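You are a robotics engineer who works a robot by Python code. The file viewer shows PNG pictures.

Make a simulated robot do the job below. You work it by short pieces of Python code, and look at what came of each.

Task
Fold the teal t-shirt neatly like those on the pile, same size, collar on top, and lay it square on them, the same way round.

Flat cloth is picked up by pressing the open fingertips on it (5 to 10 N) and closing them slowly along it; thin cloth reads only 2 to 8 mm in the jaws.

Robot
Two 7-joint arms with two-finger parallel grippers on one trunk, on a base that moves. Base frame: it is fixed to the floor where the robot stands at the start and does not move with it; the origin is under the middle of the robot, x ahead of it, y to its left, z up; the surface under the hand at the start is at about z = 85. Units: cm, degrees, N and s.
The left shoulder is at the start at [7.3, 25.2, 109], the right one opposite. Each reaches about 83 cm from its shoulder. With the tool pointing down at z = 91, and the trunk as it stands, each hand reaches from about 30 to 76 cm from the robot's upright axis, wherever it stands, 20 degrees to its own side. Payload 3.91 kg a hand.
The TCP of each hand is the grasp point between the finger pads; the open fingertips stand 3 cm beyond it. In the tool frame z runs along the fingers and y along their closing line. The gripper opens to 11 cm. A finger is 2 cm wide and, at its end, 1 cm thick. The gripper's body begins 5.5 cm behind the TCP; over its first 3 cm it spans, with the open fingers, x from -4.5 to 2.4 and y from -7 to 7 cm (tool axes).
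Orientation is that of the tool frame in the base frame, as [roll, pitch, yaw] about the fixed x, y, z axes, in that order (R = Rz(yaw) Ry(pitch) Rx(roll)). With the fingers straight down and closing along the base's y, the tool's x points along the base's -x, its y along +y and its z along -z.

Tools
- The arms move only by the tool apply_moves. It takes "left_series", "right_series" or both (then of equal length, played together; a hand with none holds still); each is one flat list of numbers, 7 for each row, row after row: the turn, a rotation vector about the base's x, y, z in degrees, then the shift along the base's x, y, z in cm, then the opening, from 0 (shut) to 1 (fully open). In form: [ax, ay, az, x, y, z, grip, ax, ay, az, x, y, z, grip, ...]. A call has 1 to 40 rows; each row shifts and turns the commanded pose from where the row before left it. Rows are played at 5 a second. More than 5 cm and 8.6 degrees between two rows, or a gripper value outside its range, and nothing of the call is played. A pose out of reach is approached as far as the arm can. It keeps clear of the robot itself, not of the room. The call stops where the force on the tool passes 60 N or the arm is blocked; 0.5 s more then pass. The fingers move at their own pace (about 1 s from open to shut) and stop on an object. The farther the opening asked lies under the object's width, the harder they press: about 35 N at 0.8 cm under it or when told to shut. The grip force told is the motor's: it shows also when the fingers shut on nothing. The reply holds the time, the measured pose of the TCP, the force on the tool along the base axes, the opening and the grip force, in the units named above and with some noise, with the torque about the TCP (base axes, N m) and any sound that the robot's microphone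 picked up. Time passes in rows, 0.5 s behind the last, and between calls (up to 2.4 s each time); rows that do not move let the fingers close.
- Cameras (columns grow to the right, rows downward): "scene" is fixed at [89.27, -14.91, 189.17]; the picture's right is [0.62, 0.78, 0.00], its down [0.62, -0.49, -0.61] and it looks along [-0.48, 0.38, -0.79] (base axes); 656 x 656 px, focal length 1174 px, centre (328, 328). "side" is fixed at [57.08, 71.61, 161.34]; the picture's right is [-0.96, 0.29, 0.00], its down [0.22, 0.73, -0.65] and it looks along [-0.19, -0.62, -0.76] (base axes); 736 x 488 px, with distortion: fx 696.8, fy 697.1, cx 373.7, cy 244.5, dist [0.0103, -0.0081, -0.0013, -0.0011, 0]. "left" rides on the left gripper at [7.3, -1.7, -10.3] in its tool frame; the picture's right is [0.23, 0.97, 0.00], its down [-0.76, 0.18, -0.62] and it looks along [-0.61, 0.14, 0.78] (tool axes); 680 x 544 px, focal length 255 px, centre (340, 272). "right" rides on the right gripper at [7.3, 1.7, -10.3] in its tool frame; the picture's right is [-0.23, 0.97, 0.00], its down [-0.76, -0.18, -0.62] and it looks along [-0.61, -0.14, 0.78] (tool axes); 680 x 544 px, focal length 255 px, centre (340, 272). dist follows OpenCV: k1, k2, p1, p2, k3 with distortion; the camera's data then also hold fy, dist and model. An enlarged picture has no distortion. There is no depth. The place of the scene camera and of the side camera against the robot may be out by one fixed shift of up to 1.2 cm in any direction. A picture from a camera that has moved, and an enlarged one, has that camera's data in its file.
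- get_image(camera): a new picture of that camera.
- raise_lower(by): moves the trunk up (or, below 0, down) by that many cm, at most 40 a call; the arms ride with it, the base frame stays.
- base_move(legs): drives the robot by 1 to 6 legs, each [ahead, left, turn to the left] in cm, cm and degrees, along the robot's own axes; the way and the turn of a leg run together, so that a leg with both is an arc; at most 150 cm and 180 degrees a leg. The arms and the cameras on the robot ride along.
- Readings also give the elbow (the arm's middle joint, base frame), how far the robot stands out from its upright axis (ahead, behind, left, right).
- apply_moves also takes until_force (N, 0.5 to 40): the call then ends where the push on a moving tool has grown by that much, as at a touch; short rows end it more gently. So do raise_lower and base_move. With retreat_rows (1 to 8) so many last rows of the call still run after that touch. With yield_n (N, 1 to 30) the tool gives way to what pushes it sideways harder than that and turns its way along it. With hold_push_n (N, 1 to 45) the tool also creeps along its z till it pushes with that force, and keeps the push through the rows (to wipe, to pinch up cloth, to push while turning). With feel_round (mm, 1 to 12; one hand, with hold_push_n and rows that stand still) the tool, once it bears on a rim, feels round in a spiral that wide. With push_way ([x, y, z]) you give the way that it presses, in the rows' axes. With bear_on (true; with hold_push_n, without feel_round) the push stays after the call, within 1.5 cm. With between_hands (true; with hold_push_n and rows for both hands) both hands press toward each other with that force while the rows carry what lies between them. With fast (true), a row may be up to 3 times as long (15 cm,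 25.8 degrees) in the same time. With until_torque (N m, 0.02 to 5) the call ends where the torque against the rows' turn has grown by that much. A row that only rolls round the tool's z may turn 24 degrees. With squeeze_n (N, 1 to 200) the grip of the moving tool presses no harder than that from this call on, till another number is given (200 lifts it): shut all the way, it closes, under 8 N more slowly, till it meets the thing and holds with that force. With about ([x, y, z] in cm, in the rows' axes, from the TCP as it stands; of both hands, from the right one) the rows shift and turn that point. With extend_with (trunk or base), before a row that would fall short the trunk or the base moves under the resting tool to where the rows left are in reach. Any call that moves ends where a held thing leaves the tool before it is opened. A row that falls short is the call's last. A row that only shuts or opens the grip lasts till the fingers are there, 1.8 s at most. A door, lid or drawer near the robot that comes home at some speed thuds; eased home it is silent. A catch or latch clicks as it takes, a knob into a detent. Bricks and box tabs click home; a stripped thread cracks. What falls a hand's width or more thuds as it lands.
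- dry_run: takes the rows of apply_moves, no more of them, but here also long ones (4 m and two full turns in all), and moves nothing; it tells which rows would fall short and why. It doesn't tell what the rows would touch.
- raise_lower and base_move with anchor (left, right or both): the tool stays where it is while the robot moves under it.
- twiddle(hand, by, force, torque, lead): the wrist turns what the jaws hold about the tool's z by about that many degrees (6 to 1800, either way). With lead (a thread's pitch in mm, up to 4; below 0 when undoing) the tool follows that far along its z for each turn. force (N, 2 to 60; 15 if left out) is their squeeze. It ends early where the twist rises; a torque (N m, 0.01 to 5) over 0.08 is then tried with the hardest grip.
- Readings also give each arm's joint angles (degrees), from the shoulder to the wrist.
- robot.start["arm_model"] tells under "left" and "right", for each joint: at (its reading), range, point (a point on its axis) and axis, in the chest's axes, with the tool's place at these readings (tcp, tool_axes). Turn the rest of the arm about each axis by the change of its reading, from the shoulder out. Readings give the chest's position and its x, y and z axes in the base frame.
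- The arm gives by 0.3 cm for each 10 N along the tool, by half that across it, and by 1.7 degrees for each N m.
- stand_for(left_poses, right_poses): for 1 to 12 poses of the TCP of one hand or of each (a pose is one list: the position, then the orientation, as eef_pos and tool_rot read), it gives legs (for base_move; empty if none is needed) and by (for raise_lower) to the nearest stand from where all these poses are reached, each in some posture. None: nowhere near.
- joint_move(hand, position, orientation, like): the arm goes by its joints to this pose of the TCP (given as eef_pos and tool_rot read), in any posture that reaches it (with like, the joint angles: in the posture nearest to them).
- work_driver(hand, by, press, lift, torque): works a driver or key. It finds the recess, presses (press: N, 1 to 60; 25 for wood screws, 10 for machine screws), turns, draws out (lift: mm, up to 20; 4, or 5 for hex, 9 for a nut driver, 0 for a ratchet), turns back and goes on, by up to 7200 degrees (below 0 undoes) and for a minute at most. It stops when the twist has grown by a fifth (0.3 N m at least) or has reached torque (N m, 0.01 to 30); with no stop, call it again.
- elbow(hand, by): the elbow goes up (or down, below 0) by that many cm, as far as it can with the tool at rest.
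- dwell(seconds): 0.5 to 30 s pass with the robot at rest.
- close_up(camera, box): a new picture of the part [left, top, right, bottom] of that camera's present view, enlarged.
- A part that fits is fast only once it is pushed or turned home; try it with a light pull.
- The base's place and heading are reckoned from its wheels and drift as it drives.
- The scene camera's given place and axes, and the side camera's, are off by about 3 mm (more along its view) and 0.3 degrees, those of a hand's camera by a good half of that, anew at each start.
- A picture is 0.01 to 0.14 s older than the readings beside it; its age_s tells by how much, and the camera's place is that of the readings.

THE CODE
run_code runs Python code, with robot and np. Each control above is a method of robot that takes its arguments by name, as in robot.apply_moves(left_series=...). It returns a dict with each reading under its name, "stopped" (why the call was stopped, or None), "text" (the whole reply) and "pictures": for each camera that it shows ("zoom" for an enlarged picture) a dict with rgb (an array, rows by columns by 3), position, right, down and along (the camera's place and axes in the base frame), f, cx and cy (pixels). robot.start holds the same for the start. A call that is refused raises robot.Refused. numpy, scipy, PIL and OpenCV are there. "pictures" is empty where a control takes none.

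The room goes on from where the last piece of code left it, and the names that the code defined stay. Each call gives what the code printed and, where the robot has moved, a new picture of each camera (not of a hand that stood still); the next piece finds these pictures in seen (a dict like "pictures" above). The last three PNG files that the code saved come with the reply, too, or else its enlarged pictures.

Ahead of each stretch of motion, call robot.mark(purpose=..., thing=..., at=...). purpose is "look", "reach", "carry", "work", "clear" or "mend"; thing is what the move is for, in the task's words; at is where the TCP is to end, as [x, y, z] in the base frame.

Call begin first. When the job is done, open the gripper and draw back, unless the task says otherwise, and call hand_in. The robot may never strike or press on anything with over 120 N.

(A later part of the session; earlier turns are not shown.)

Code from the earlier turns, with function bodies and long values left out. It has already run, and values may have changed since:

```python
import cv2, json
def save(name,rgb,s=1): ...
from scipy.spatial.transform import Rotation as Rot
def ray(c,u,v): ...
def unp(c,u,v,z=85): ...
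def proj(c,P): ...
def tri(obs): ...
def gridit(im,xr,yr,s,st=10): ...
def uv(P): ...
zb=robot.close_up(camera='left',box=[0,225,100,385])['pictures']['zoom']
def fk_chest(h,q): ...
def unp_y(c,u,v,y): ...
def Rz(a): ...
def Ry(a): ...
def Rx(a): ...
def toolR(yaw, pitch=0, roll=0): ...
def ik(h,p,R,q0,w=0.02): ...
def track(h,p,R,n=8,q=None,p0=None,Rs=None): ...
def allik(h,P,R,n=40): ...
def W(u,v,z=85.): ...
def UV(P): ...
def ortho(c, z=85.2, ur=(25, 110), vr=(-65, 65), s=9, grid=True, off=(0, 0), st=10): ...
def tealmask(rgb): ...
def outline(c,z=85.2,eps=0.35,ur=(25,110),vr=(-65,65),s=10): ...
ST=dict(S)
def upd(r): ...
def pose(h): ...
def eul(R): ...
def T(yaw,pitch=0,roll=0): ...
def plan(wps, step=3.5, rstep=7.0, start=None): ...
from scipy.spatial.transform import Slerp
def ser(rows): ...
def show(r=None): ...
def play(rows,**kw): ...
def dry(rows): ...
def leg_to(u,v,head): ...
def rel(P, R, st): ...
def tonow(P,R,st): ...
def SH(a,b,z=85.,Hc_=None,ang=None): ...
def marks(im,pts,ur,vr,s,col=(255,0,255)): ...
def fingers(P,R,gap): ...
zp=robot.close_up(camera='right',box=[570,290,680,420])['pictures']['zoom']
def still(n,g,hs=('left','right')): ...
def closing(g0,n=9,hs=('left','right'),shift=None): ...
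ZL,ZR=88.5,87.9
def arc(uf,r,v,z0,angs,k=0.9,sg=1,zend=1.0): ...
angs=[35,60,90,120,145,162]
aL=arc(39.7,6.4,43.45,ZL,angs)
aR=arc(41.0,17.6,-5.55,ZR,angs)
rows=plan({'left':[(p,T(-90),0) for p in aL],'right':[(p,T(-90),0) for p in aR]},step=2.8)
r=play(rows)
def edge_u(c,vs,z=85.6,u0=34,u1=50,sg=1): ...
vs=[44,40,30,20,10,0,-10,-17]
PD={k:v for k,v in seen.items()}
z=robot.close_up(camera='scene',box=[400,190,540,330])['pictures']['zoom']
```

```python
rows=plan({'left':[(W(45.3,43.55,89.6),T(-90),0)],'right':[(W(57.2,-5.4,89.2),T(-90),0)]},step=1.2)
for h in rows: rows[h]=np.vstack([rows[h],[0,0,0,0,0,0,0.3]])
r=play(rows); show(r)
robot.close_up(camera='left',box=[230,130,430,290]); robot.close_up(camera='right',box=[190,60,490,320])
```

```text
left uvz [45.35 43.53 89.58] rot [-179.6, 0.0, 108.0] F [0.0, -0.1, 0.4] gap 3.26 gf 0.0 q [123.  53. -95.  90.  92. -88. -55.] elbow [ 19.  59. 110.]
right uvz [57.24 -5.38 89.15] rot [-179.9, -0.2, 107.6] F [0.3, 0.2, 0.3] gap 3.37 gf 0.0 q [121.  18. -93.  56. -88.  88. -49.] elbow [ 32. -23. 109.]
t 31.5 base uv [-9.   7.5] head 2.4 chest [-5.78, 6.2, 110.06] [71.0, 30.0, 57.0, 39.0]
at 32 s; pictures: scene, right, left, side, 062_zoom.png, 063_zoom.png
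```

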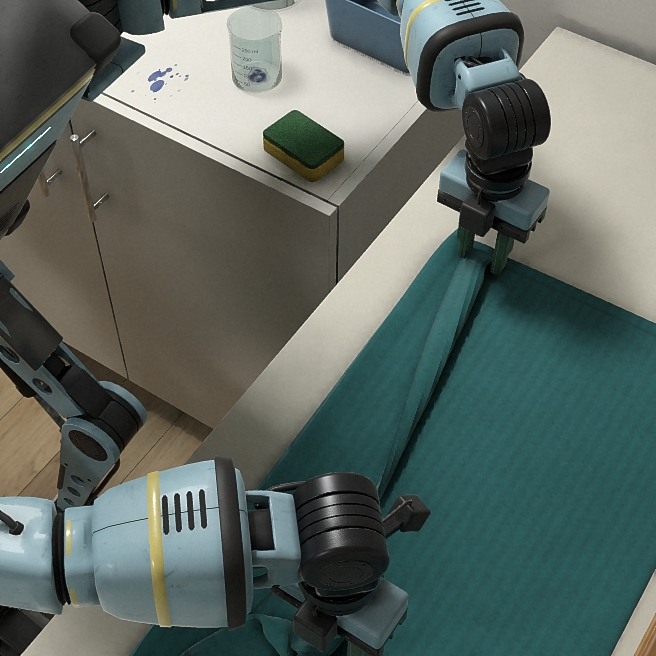

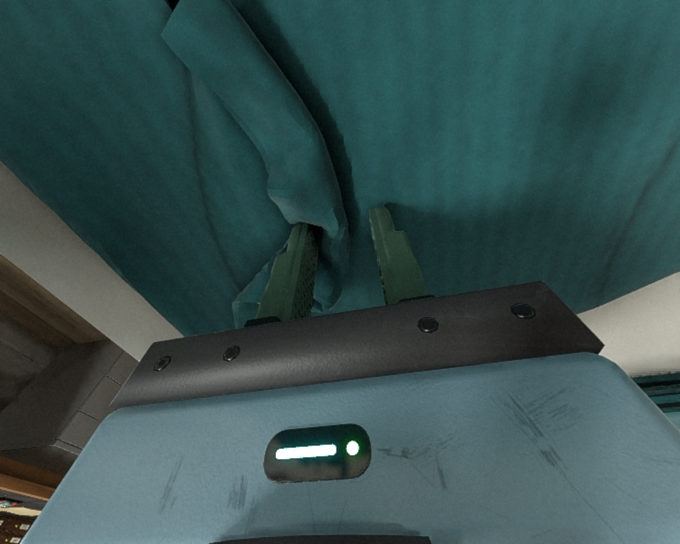

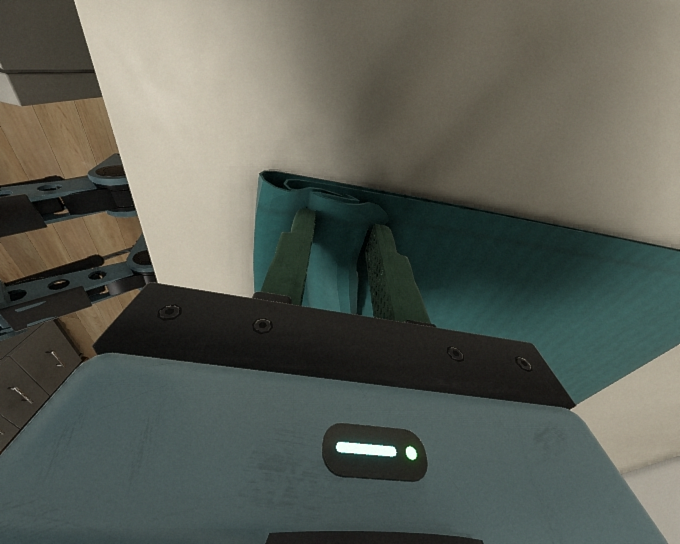

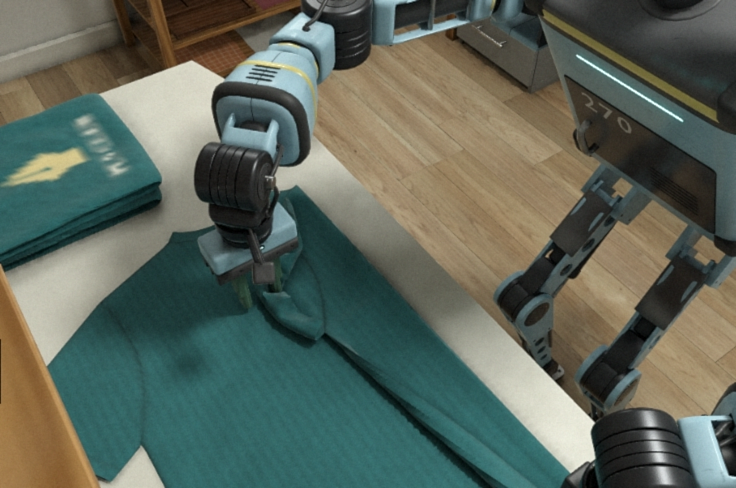

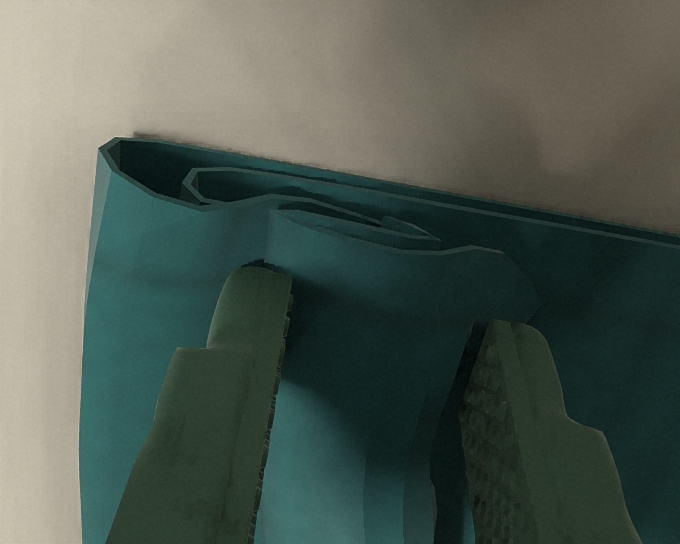

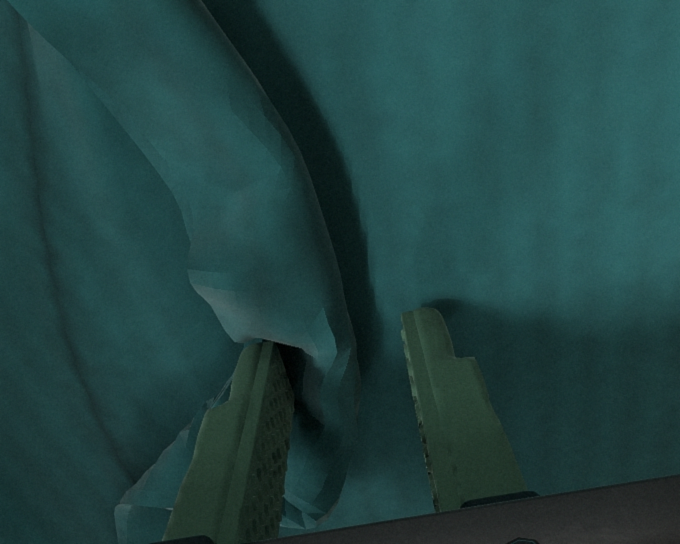

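```python
Z2={'left':85.73,'right':85.13}   # tip height when pressing on two plies, as each arm reckons it
def tcp_for_tip(tip,R,gap,side):
    # side=+1/-1: finger on tool +y/-y; tip: middle of that finger's end
    return np.array(tip)-R@np.array([0,side*(gap/2+0.4),3.0])
gap=3.3
print((T(-90)@[0,1,0]),UV(T(-90)@[0,1,0]))
wl=[];wr=[]
for du,dz,ro in [(2.0,0.75,6),(5,0.65,14),(8.5,0.65,20),(10.5,3,24),(11,8,24)]:
    R=T(-90,0,ro)
    wl.append((tcp_for_tip(W(43.3+du*0.9,43.5,Z2['left']+dz),R,gap,-1),R,0.3))
    wr.append((tcp_for_tip(W(55.1+du*1.05,-5.2,Z2['right']+dz+0.05),R,gap,-1),R,0.3))
rows=plan({'left':wl,'right':wr},step=1.5,rstep=5)
print(len(rows['left']),dry(rows))
```

```text
[0.95105652 0.30901699 0.        ] [1. 0. 0.]
11 every row is in reach
at 32 s; pictures: scene, side
```

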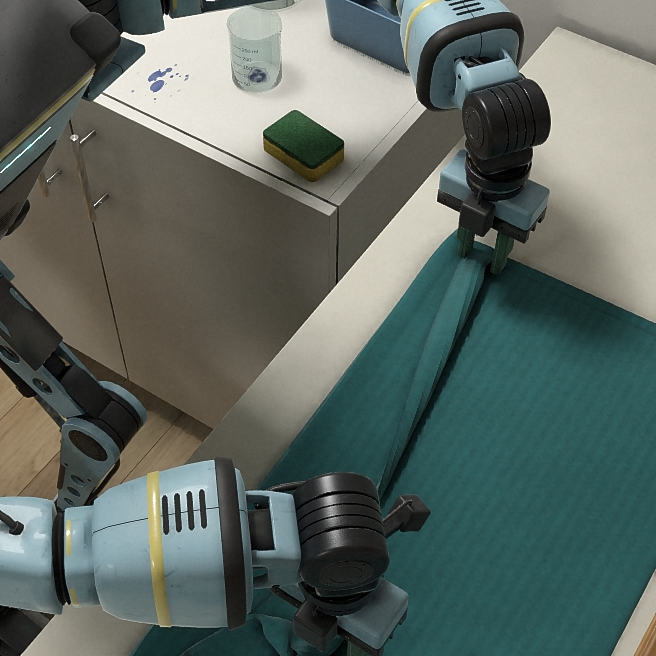

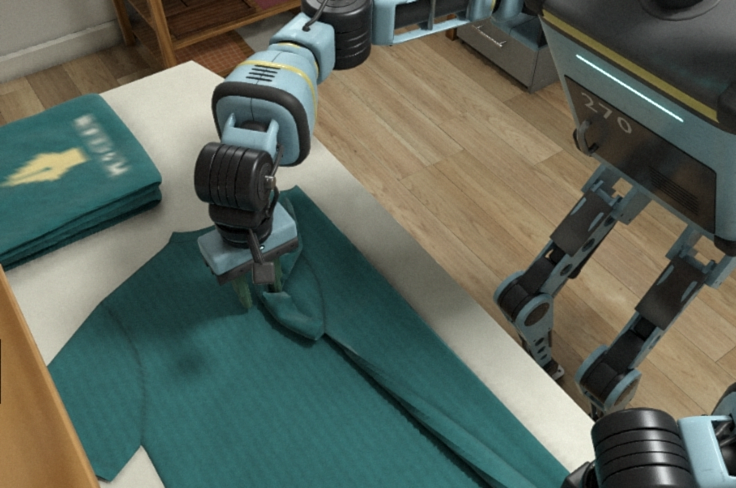

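```python
r=play(rows); show(r)
```

```text
left uvz [53.84 43.41 97.33] rot [155.8, 0.3, 107.9] F [-1.1, 0.6, 0.1] gap 3.26 gf 0.0 q [127.  52. -90.  88.  81. -75. -55.] elbow [ 19.  58. 112.]
right uvz [67.29 -5.29 96.82] rot [155.9, -0.4, 108.2] F [-0.3, -0.2, -0.1] gap 3.37 gf 0.1 q [126.  12. -92.  43. -98.  73. -55.] elbow [ 32. -20. 112.]
t 34.2 base uv [-9.   7.5] head 2.4 chest [-5.76, 6.21, 109.97] [79.0, 30.0, 56.0, 36.0]
at 34 s; pictures: scene, right, left, side
```

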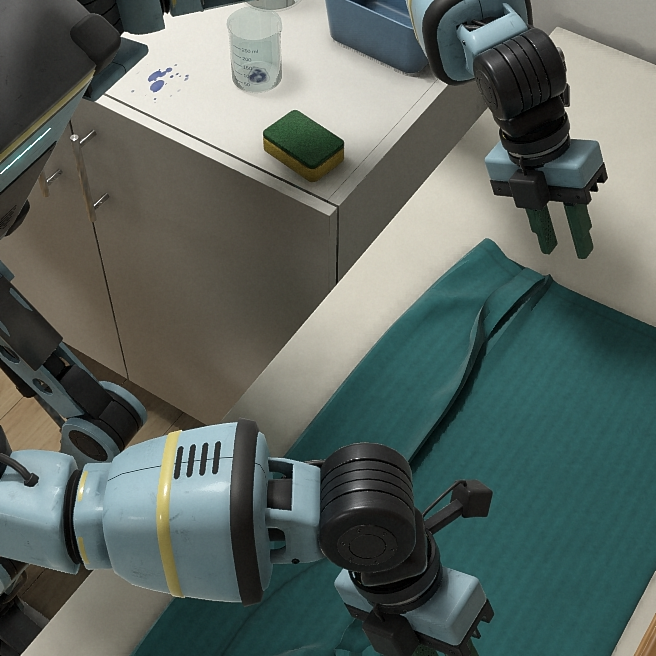

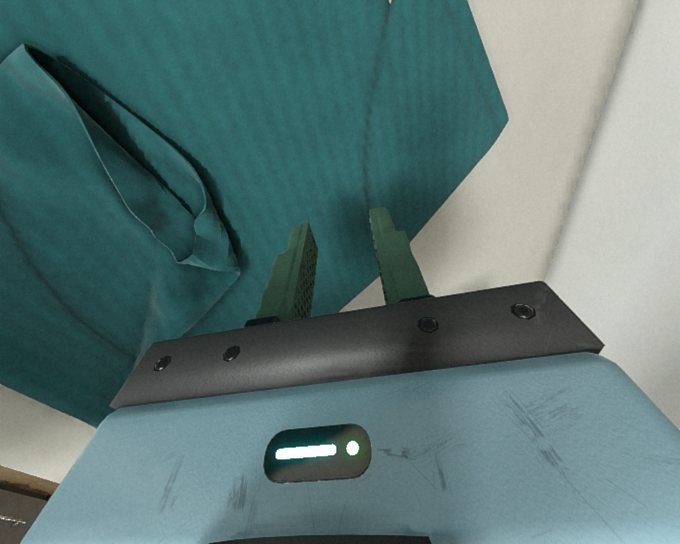

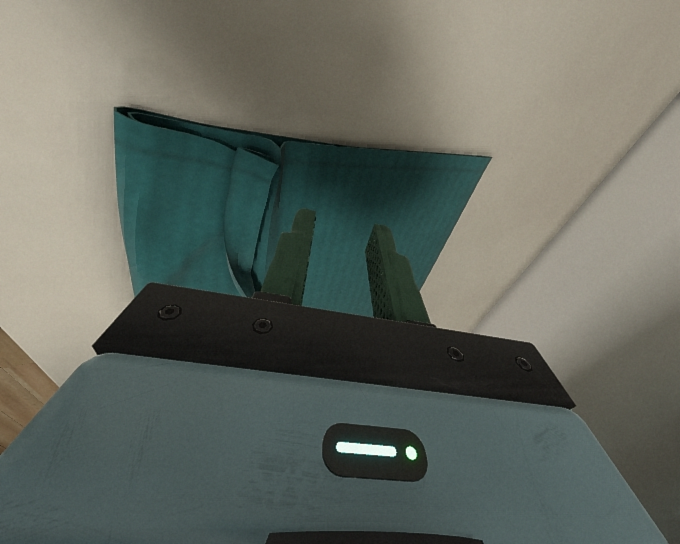

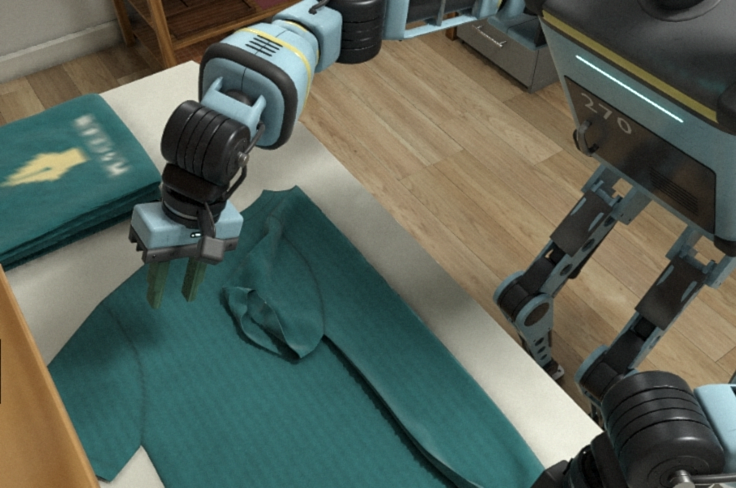

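```python
PE={k:v for k,v in seen.items()}
vs=[45,43,40,35,30,20,10,0,-10,-17]
for k in ('scene','side','left','right'): print(k,edge_u(PE[k],vs))
print('far',edge_u(PE['scene'],[16,12,9],85.3,80,70,-1),edge_u(PE['left'],[45,40,30,20],85.6,85,70,-1))
save('a.png',np.hstack([ortho(PE['scene'],85.6,(32,82),(5,52),14),ortho(PE['left'],85.8,(32,82),(5,52),14)]))
z=robot.close_up(camera='side',box=[190,170,430,400])['pictures']['zoom']; save('b.png',z['rgb'],1.5)
z=robot.close_up(camera='left',box=[100,80,340,300])['pictures']['zoom']; save('c.png',z['rgb'],1.5)
```

```text
scene {45: 44.5, 43: 44.1, 40: 43.6, 35: 43.1, 30: 42.4, 20: 42.0, 10: 42.0, 0: 46.9, -10: 42.6, -17: None}
side {45: None, 43: None, 40: None, 35: 42.7, 30: 42.0, 20: 41.7, 10: 41.7, 0: 41.9, -10: 42.0, -17: 42.3}
left {45: 43.9, 43: 43.5, 40: 43.2, 35: 42.5, 30: None, 20: None, 10: None, 0: None, -10: None, -17: None}
right {45: None, 43: None, 40: None, 35: None, 30: None, 20: None, 10: None, 0: None, -10: 42.1, -17: 41.9}
far {16: 78.7, 12: 78.7, 9: 78.7} {45: 76.6, 40: 77.3, 30: 77.5, 20: None}
at 34 s; pictures: a.png, b.png, c.png
```

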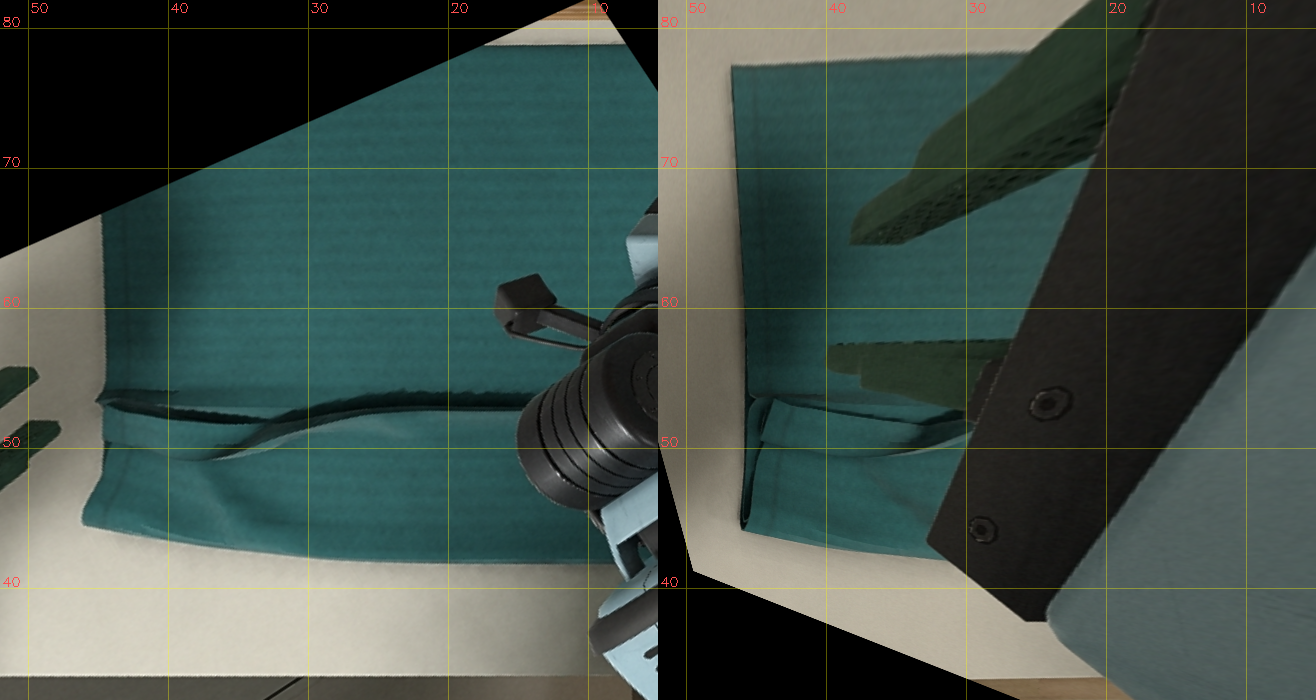

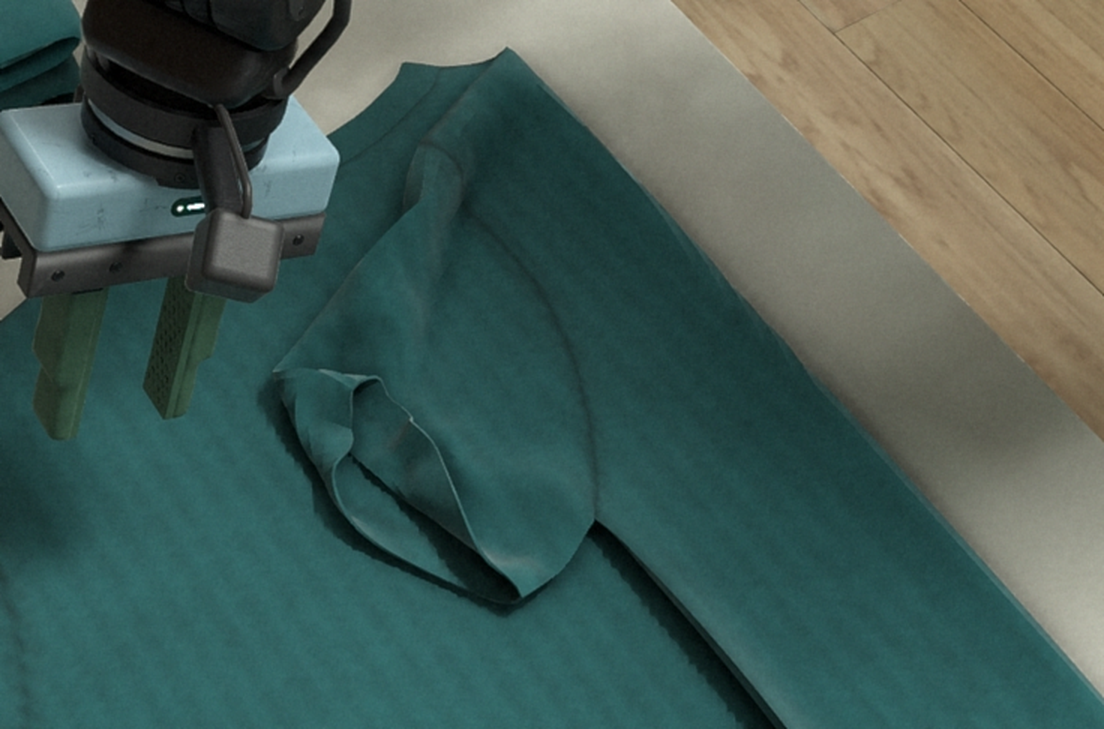

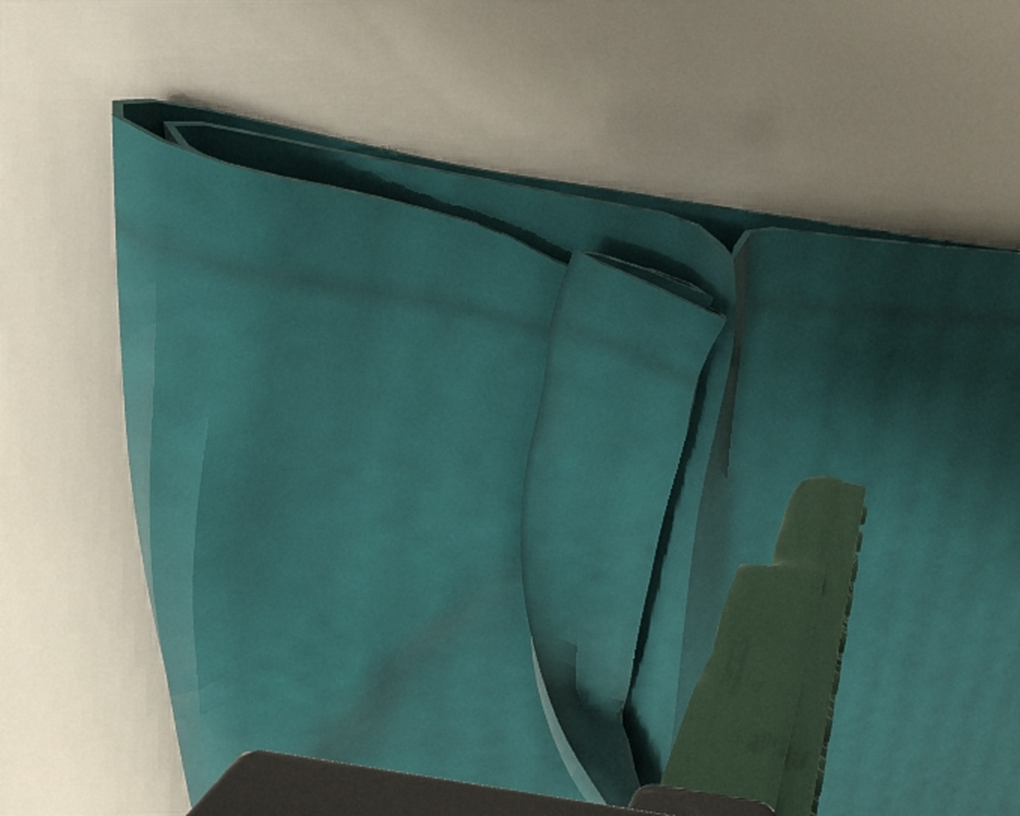

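```python
robot.mark(purpose='mend',thing='teal t-shirt: fold line at the hem (right hand looks at the cupboard)',at=[float(x) for x in W(47,43,89.5)])
R=T(-90,0,20)
wl=[(tcp_for_tip(W(u,42.8,Z2['left']+dz),R,gap,-1),R,0.3) for u,dz in [(51.5,2.0),(51.2,0.65),(48,0.6),(45.2,0.6),(45.0,2.2),(46.5,8)]]
p0,R0r=pose('right'); p1=W(66,-5,106); R1=T(-90,0,50); sl=Slerp([0,1],Rot.from_matrix([R0r,R1]))
wr=[(p0+(p1-p0)*s,sl(s).as_matrix(),0.3) for s in (0.28,0.35,0.5,0.63,0.72,1)]
rows=plan({'left':wl,'right':wr},step=1.5,rstep=5)
print(len(rows['left']),dry(rows))
r=play(rows); show(r)
```

```text
15 every row is in reach
left uvz [47.4  42.8  97.22] rot [160.0, -0.2, 108.0] F [-1.1, 0.5, 0.2] gap 3.26 gf 0.1 q [130.  58. -92. 101.  83. -80. -48.] elbow [ 16.  60. 112.]
right uvz [ 66.04  -4.97 105.96] rot [129.9, 0.3, 107.8] F [0.0, -1.0, 0.0] gap 3.37 gf 0.1 q [ 135.   24.  -98.   75. -119.   63.  -28.] elbow [ 30. -27. 117.]
t 37.8 base uv [-9.   7.5] head 2.4 chest [-5.77, 6.22, 109.94] [78.0, 30.0, 59.0, 43.0]
at 38 s; pictures: scene, right, left, side
```

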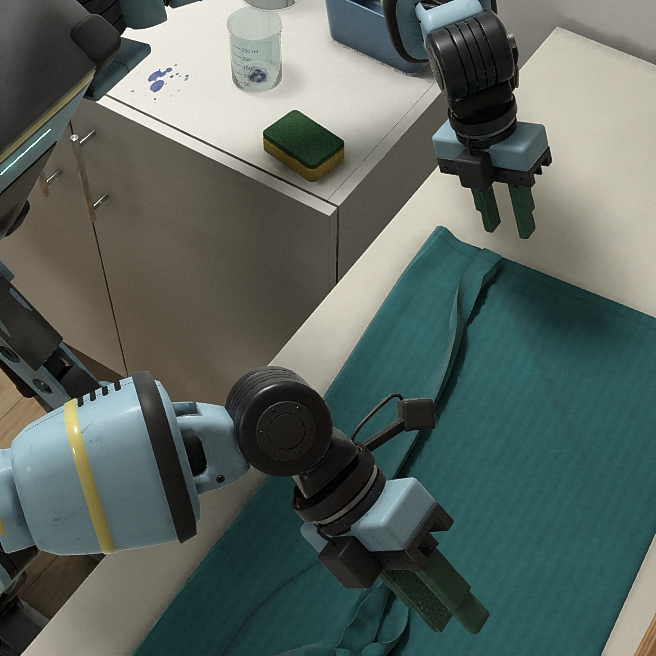

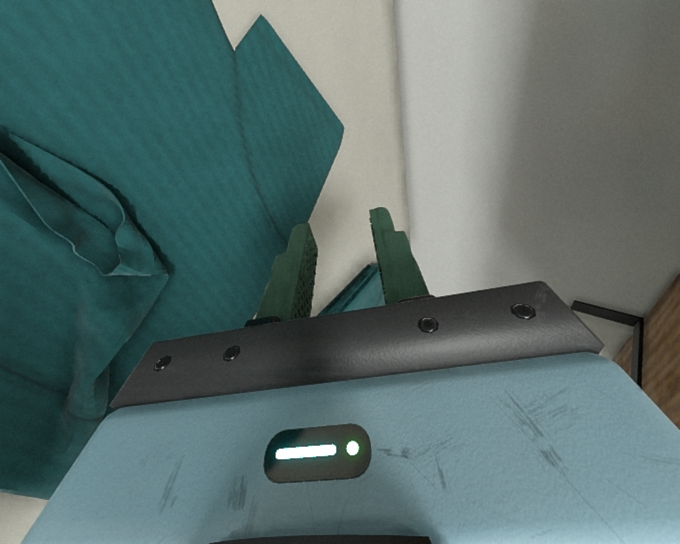

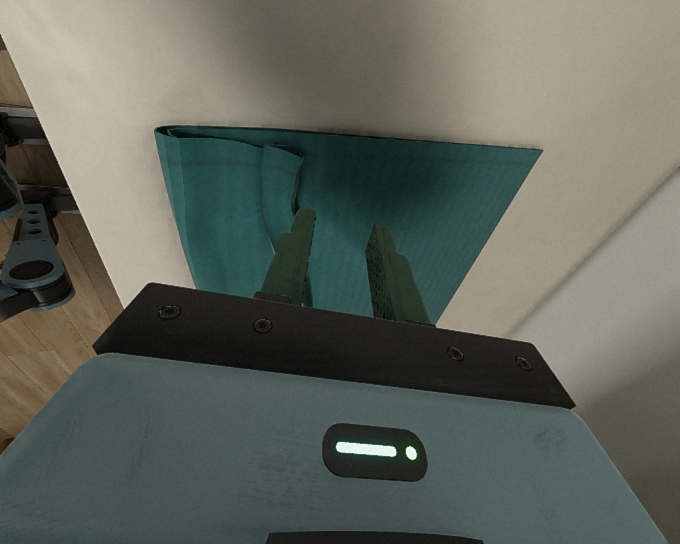

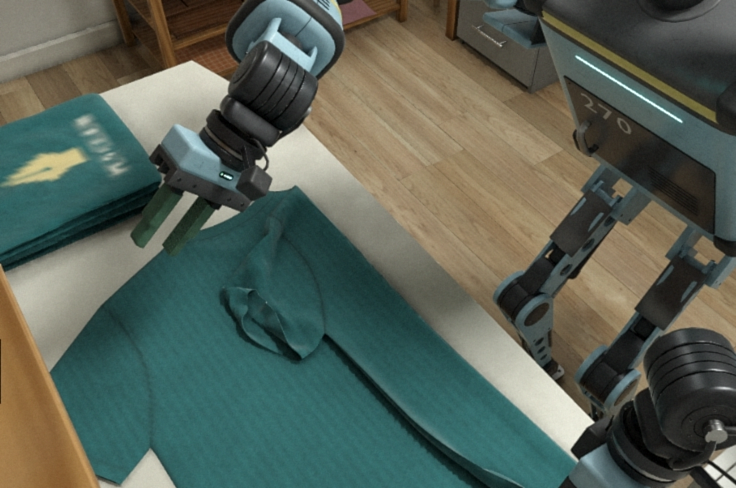

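```python
PF={k:v for k,v in seen.items()}
zs=robot.close_up(camera='right',box=[540,250,680,430])['pictures']['zoom']; save('c.png',zs['rgb'],1.5)
def unp_u(c,px,py,u):
    p,d=ray(c,px,py); p=UV(p); d=UV(d); return np.round(p+d*(u-p[0])/d[0],1)
c=PF['right']; print('cam',np.round(UV(c['position']),1))
print('table back edge',[np.round(UV(unp(c,*p,85)),1) for p in [(394,2),(404,100),(409,230)]])
for u in (108,110,112): print(u,'shelf/wall',unp_u(c,679,274,u),unp_u(c,641,318,u),unp_u(c,615,353,u),'bracket bottom',unp_u(c,573,304,u))
vs=[45,43,40,35,30,20,10,0,-10,-17]
for k in ('scene','side','left','right'): print(k,edge_u(PF[k],vs))
print('far',edge_u(PF['scene'],[22,16,12,8],85.3,80,70,-1),edge_u(PF['left'],[46,44,40,30,20],85.6,85,70,-1),edge_u(PF['right'],[20,14,10],85.2,79.5,70,-1))
save('a.png',np.hstack([ortho(PF['scene'],85.6,(32,82),(-15,52),11),ortho(PF['left'],85.8,(32,82),(5,52),11)]))
save('b.png',np.hstack([ortho(PF['side'],85.5,(32,95),(-32,30),11),ortho(PF['right'],85.2,(32,95),(-32,30),11)]))
```

```text
cam [ 59.2   2.4 113.9]
table back edge [array([109.3,   8. ,  85. ]), array([110.5,  -5.2,  85. ]), array([109. , -32.8,  85. ])]
108 shelf/wall [108.  -31.2 128.1] [108.  -41.1 127.7] [108.  -51.5 127.8] bracket bottom [108.  -42.  119.2]
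110 shelf/wall [110.  -32.6 128.7] [110.  -42.9 128.3] [110.  -53.7 128.4] bracket bottom [110.  -43.8 119.4]
112 shelf/wall [112.  -34.  129.3] [112.  -44.7 128.9] [112.  -55.9 129. ] bracket bottom [112.  -45.6 119.6]
scene {45: None, 43: 39.1, 40: 39.1, 35: 39.4, 30: 39.9, 20: 40.9, 10: None, 0: 41.9, -10: 42.1, -17: None}
side {45: None, 43: None, 40: None, 35: 39.2, 30: 39.7, 20: 40.8, 10: 41.5, 0: 41.9, -10: 42.1, -17: 42.3}
left {45: 41.1, 43: 38.5, 40: 38.8, 35: 39.2, 30: 41.0, 20: None, 10: None, 0: None, -10: None, -17: None}
right {45: None, 43: None, 40: None, 35: None, 30: None, 20: None, 10: None, 0: None, -10: 48.0, -17: 42.4}
far {22: 76.8, 16: 77.4, 12: 77.7, 8: 77.9} {46: 74.6, 44: 74.4, 40: 74.7, 30: 75.0, 20: None} {20: None, 14: None, 10: None}
at 38 s; pictures: c.png, a.png, b.png
```

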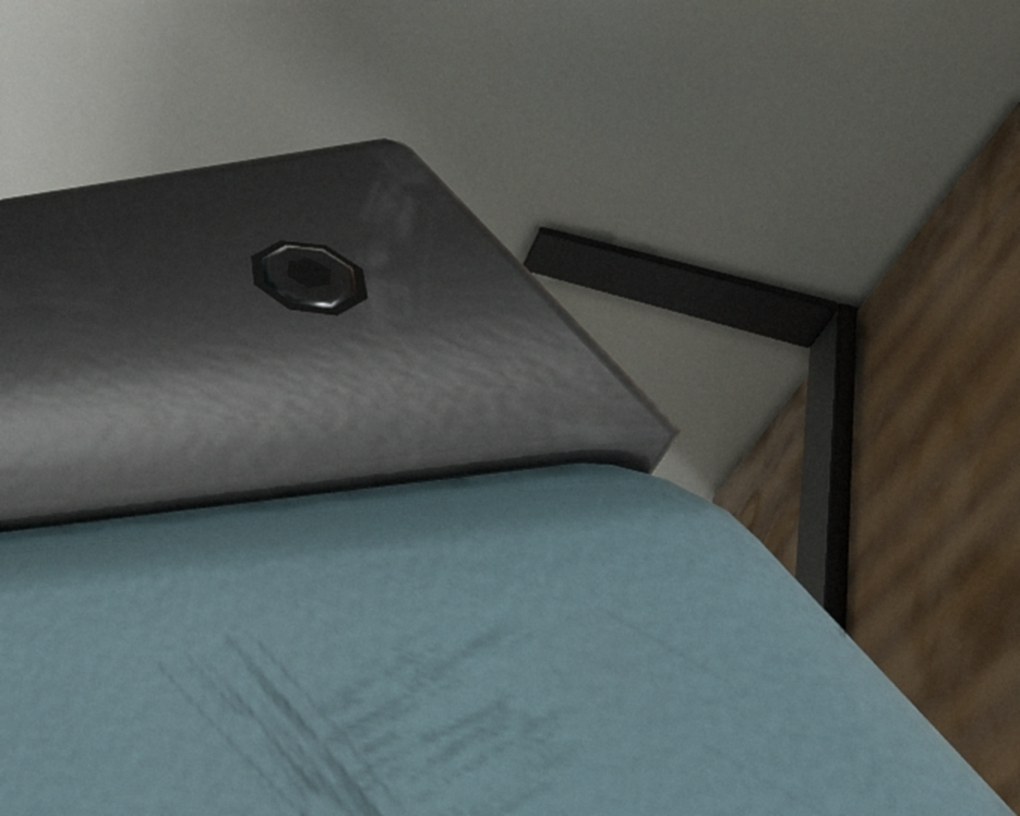

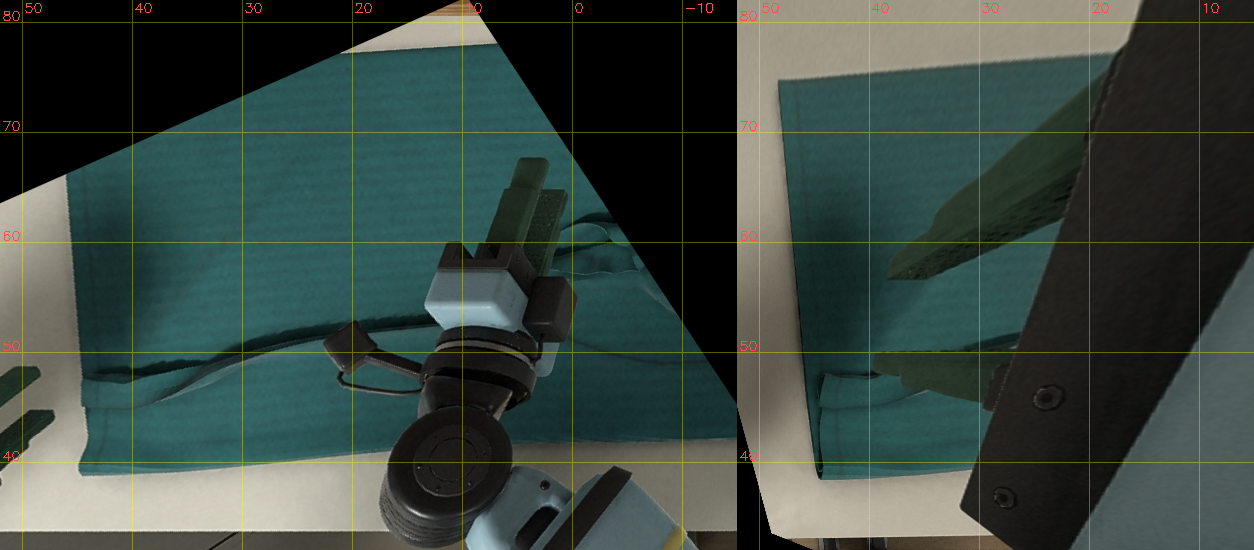

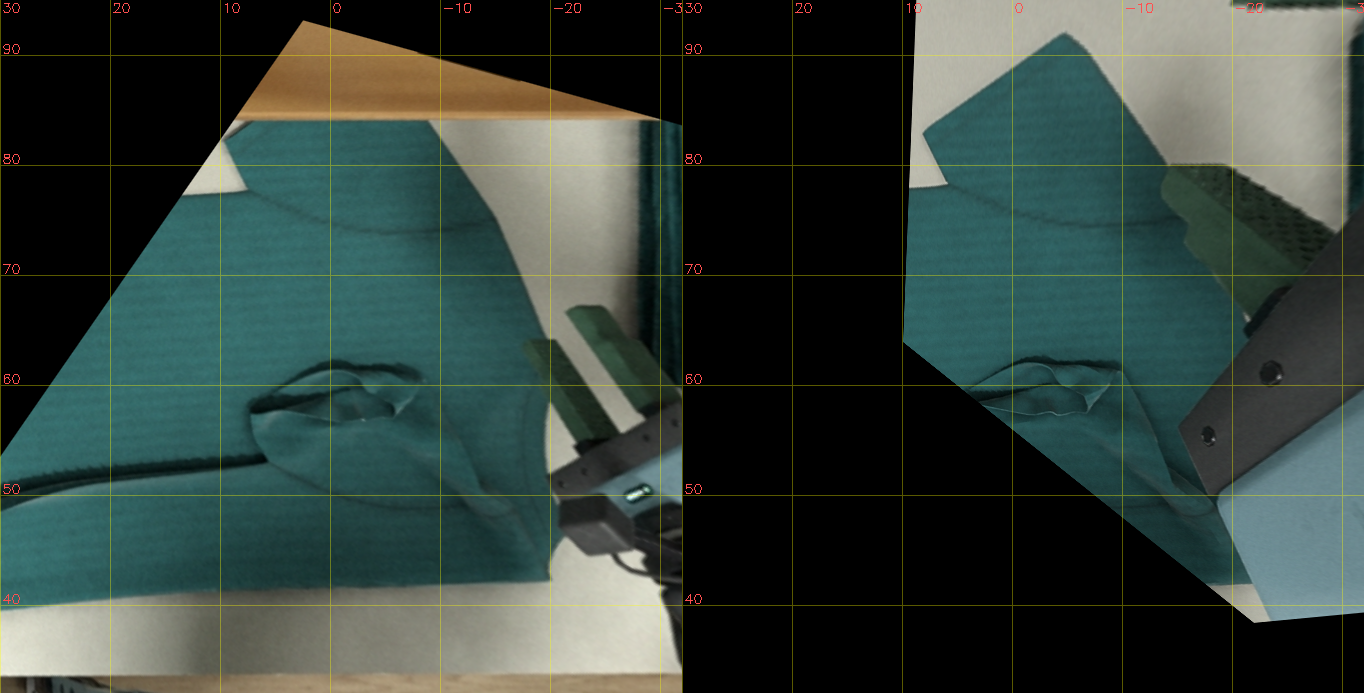

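```python
def unp_v(c,px,py,v):
    p,d=ray(c,px,py); p=UV(p); d=UV(d); return np.round(p+d*(v-p[1])/d[1],1)
print('bottom edge',[np.round(UV(unp(zp,*p,85.3)),1) for p in [(262,113),(470,109),(679,105)]])
for v in (-30.3,-31.3):
    print(v,'top edge',[unp_v(zp,*p,v) for p in [(365,223),(500,216),(679,202)]],'mid',unp_v(zp,500,172,v))
X,e=tri([(zp,656,466),(zb,118,437)]); print('right neck pt',np.round(UV(X),1),e)
for z in (88.5,89,89.5,90): print(z,np.round(UV(unp(zp,656,466,z)),1),np.round(UV(unp(zp,595,492,z)),1))
zq=robot.close_up(camera='right',box=[300,240,410,330])['pictures']['zoom']; save('a.png',zq['rgb'])
zr=robot.close_up(camera='side',box=[0,85,180,270])['pictures']['zoom']
save('b.png',ortho(zr,89.0,(55,88),(-60,-24),25,st=5))
```

```text
bottom edge [array([ 69.5, -29.7,  85.3]), array([ 76. , -29.8,  85.3]), array([ 82.4, -29.9,  85.3])]
-30.3 top edge [array([ 70.1, -30.3,  89. ]), array([ 74. , -30.3,  88.9]), array([ 79.4, -30.3,  88.6])] mid [ 75.4 -30.3  87.4]
-31.3 top edge [array([ 71.2, -31.3,  88.4]), array([ 75.3, -31.3,  88.2]), array([ 80.8, -31.3,  87.9])] mid [ 76.7 -31.3  86.6]
right neck pt [ 95.5 -51.3  87.2] [0.28, 0.28]
88.5 [ 91.4 -47.6  88.5] [ 90.6 -49.8  88.5]
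89 [ 90.1 -46.5  89. ] [ 89.3 -48.6  89. ]
89.5 [ 88.8 -45.4  89.5] [ 88.  -47.5  89.5]
90 [ 87.4 -44.2  90. ] [ 86.7 -46.3  90. ]
at 38 s; pictures: a.png, b.png
```

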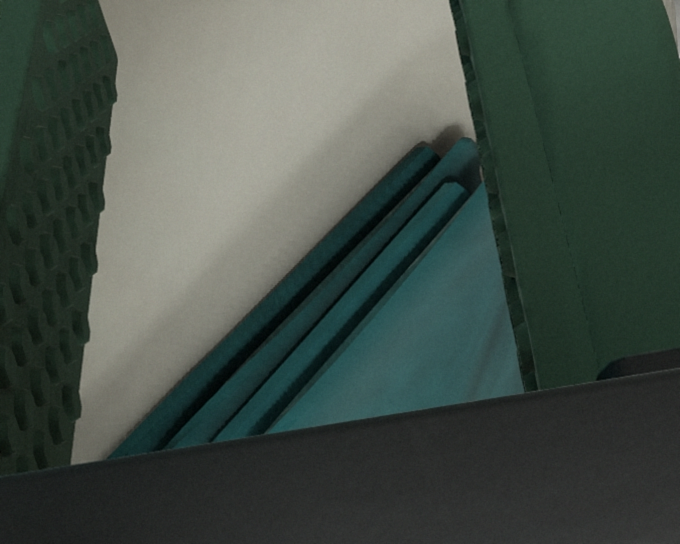

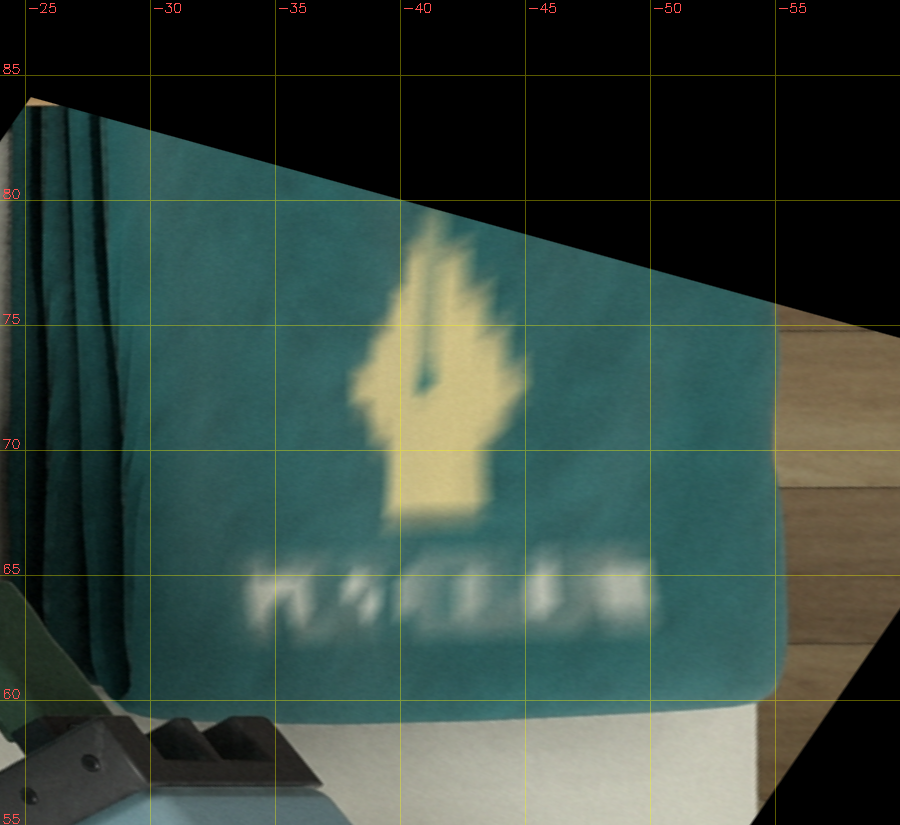

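```python
print('pile far-left corner',[np.round(UV(unp(zq,*p,z)),1) for p,z in [((425,143),85.5),((470,140),86.5),((452,184),87.2)]])
b=ST['robot x, y, heading']
def on_mid(c,px,py,y=0):
    p,d=ray(c,px,py); Q=Rz(-b[2]); p=Q@(p-np.r_[b[:2],0]); d=Q@d; return np.round(p+d*(y-p[1])/d[1],1)
print('LED',on_mid(PF['side'],628,87),'lower edge',on_mid(PF['side'],655,196),'handle',[on_mid(PF['side'],578,140,y) for y in (-8,-11,-14)],'corner',[on_mid(PF['side'],590,155,y) for y in (-8,-11,-14)],'top',on_mid(PF['side'],625,62))
st2=(15,12,12)
qL=np.array(ST['left_joint angles']);qR=np.array(ST['right_joint angles'])
seqL=[(W(72,46,96),T(-86)),(W(72,46,88.7),T(-86)),(W(67,46,94),T(-88)),(W(63,45,89.5),T(-88))]
seqR=[(W(86.6,-3.3,96),T(-88)),(W(86.6,-3.3,88),T(-88)),(W(69,-3,103),T(-89)),(W(53,-4,89),T(-89))]
for h,q,sq in (('left',qL,seqL),('right',qR,seqR)):
    for P,R in sq:
        p,Rr=rel(P,R,st2); q,e,pts=ik(h,p,Rr,q); print(h,np.round(UV(P),1),np.round(p,1),np.round(q),round(e,2),np.round(pts[3]))
rows=plan({'left':[(*tonow(P,R,st2),0.3) for P,R in seqL],'right':[(*tonow(P,R,st2),0.3) for P,R in seqR]},step=4.5,rstep=8); print(len(rows['right']),dry(rows))
```

```text
pile far-left corner [array([ 91.2, -30.4,  85.5]), array([ 92.4, -30.8,  86.5]), array([ 90.2, -30.9,  87.2])]
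LED [ 16.2   0.  106.3] lower edge [-5.1  0.  73.4] handle [array([11.2, -8. , 89.3]), array([  6.4, -11. ,  84.8]), array([  1.6, -14. ,  80.2])] corner [array([ 6.4, -8. , 83.6]), array([  1.3, -11. ,  78.7]), array([ -3.8, -14. ,  73.8])] top [ 18.8   0.  111.2]
left [72. 46. 96.] [62.8 21.4 96. ] [128.  29. -92.  70.  95. -94. -58.] 0.0 [ 38.  39. 113.]
left [72.  46.  88.7] [62.8 21.4 88.7] [121.  30. -94.  71.  92. -87. -57.] 0.0 [ 38.  39. 109.]
left [67. 46. 94.] [57.9 22.4 94. ] [126.  38. -92.  86.  95. -92. -52.] 0.0 [ 35.  43. 112.]
left [63.  45.  89.5] [53.8 22.3 89.5] [123.  43. -94.  98.  91. -87. -45.] 0.0 [ 34.  46. 110.]
right [86.6 -3.3 96. ] [ 66.9 -29.9  96. ] [126.  30. -90.  53. -88.  95. -57.] 0.0 [ 38. -39. 112.]
right [86.6 -3.3 88. ] [ 66.9 -29.9  88. ] [119.  30. -91.  54. -90.  88. -56.] 0.0 [ 38. -39. 108.]
right [ 69.  -3. 103.] [ 49.7 -25.9 103. ] [134.  50. -86. 103. -78. 102. -24.] 0.0 [ 30. -49. 115.]
right [53. -4. 89.] [ 33.8 -23.6  89. ] [121.  62. -93. 142. -92.  88.   1.] 0.0 [ 25. -53. 109.]
23 every row is in reach
at 38 s; pictures: scene, side
```

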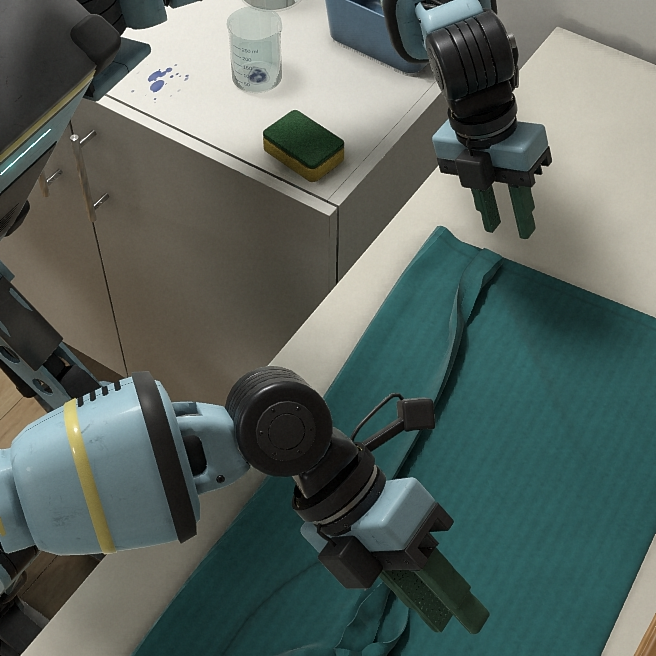

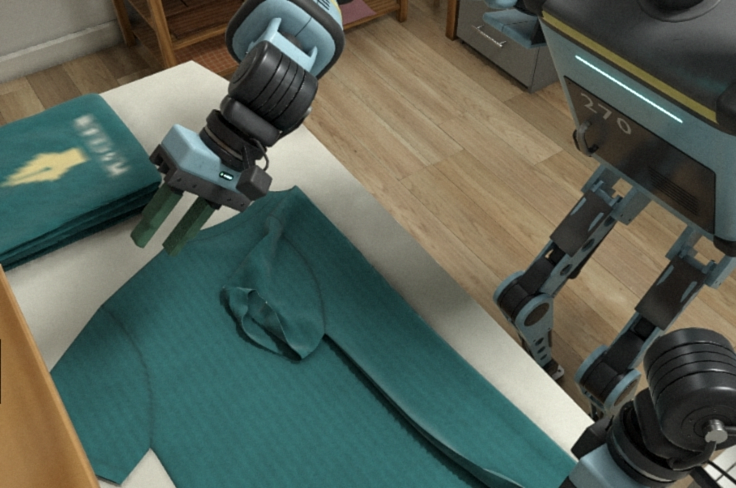

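```python
st2=(14,12,12)
robot.mark(purpose='reach',thing='teal t-shirt, far hem corner and far sleeve',at=[float(x) for x in W(86.6,-3.3,88)])
g3=3.2/11
rows=plan({'left':[(*tonow(W(72.2,46,96),T(-86),st2),g3)],'right':[(*tonow(W(86.8,-3.3,95),T(-88),st2),g3)]},step=3.5,rstep=7)
print(dry(rows)); r=play(rows); show(r)
r=upd(robot.base_move(legs=[leg_to(*st2)])); show(r)
```

```text
every row is in reach
left uvz [53.95 31.35 95.97] rot [179.9, 0.0, 102.5] F [-0.2, 0.3, 0.0] gap 3.26 gf 0.1 q [127.  27. -92.  65.  95. -94. -60.] elbow [ 27.  47. 113.]
right uvz [ 60.19 -19.7   94.95] rot [-179.8, -0.1, 100.6] F [-0.2, 0.1, 0.6] gap 3.37 gf 0.2 q [126.  26. -94.  46. -85.  93. -61.] elbow [ 31. -28. 112.]
t 39.8 base uv [-9.   7.5] head 2.4 chest [-5.78, 6.21, 110.22] [74.0, 30.0, 45.0, 44.0]
left uvz [71.87 45.78 96.  ] rot [179.9, 0.0, 112.0] F [0.0, 0.0, -0.2] gap 3.26 gf 0.1 q [127.  27. -92.  65.  95. -94. -60.] elbow [ 43.  57. 113.]
right uvz [86.39 -3.57 94.97] rot [-179.9, 0.0, 110.0] F [-0.2, 0.0, -0.1] gap 3.37 gf 0.1 q [126.  26. -94.  46. -85.  93. -61.] elbow [ 59. -17. 112.]
t 41.9 base uv [13.6 11.8] head 11.7 chest [14.05, 18.19, 110.23] [74.0, 30.0, 45.0, 44.0]
at 42 s; pictures: scene, right, left, side
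```

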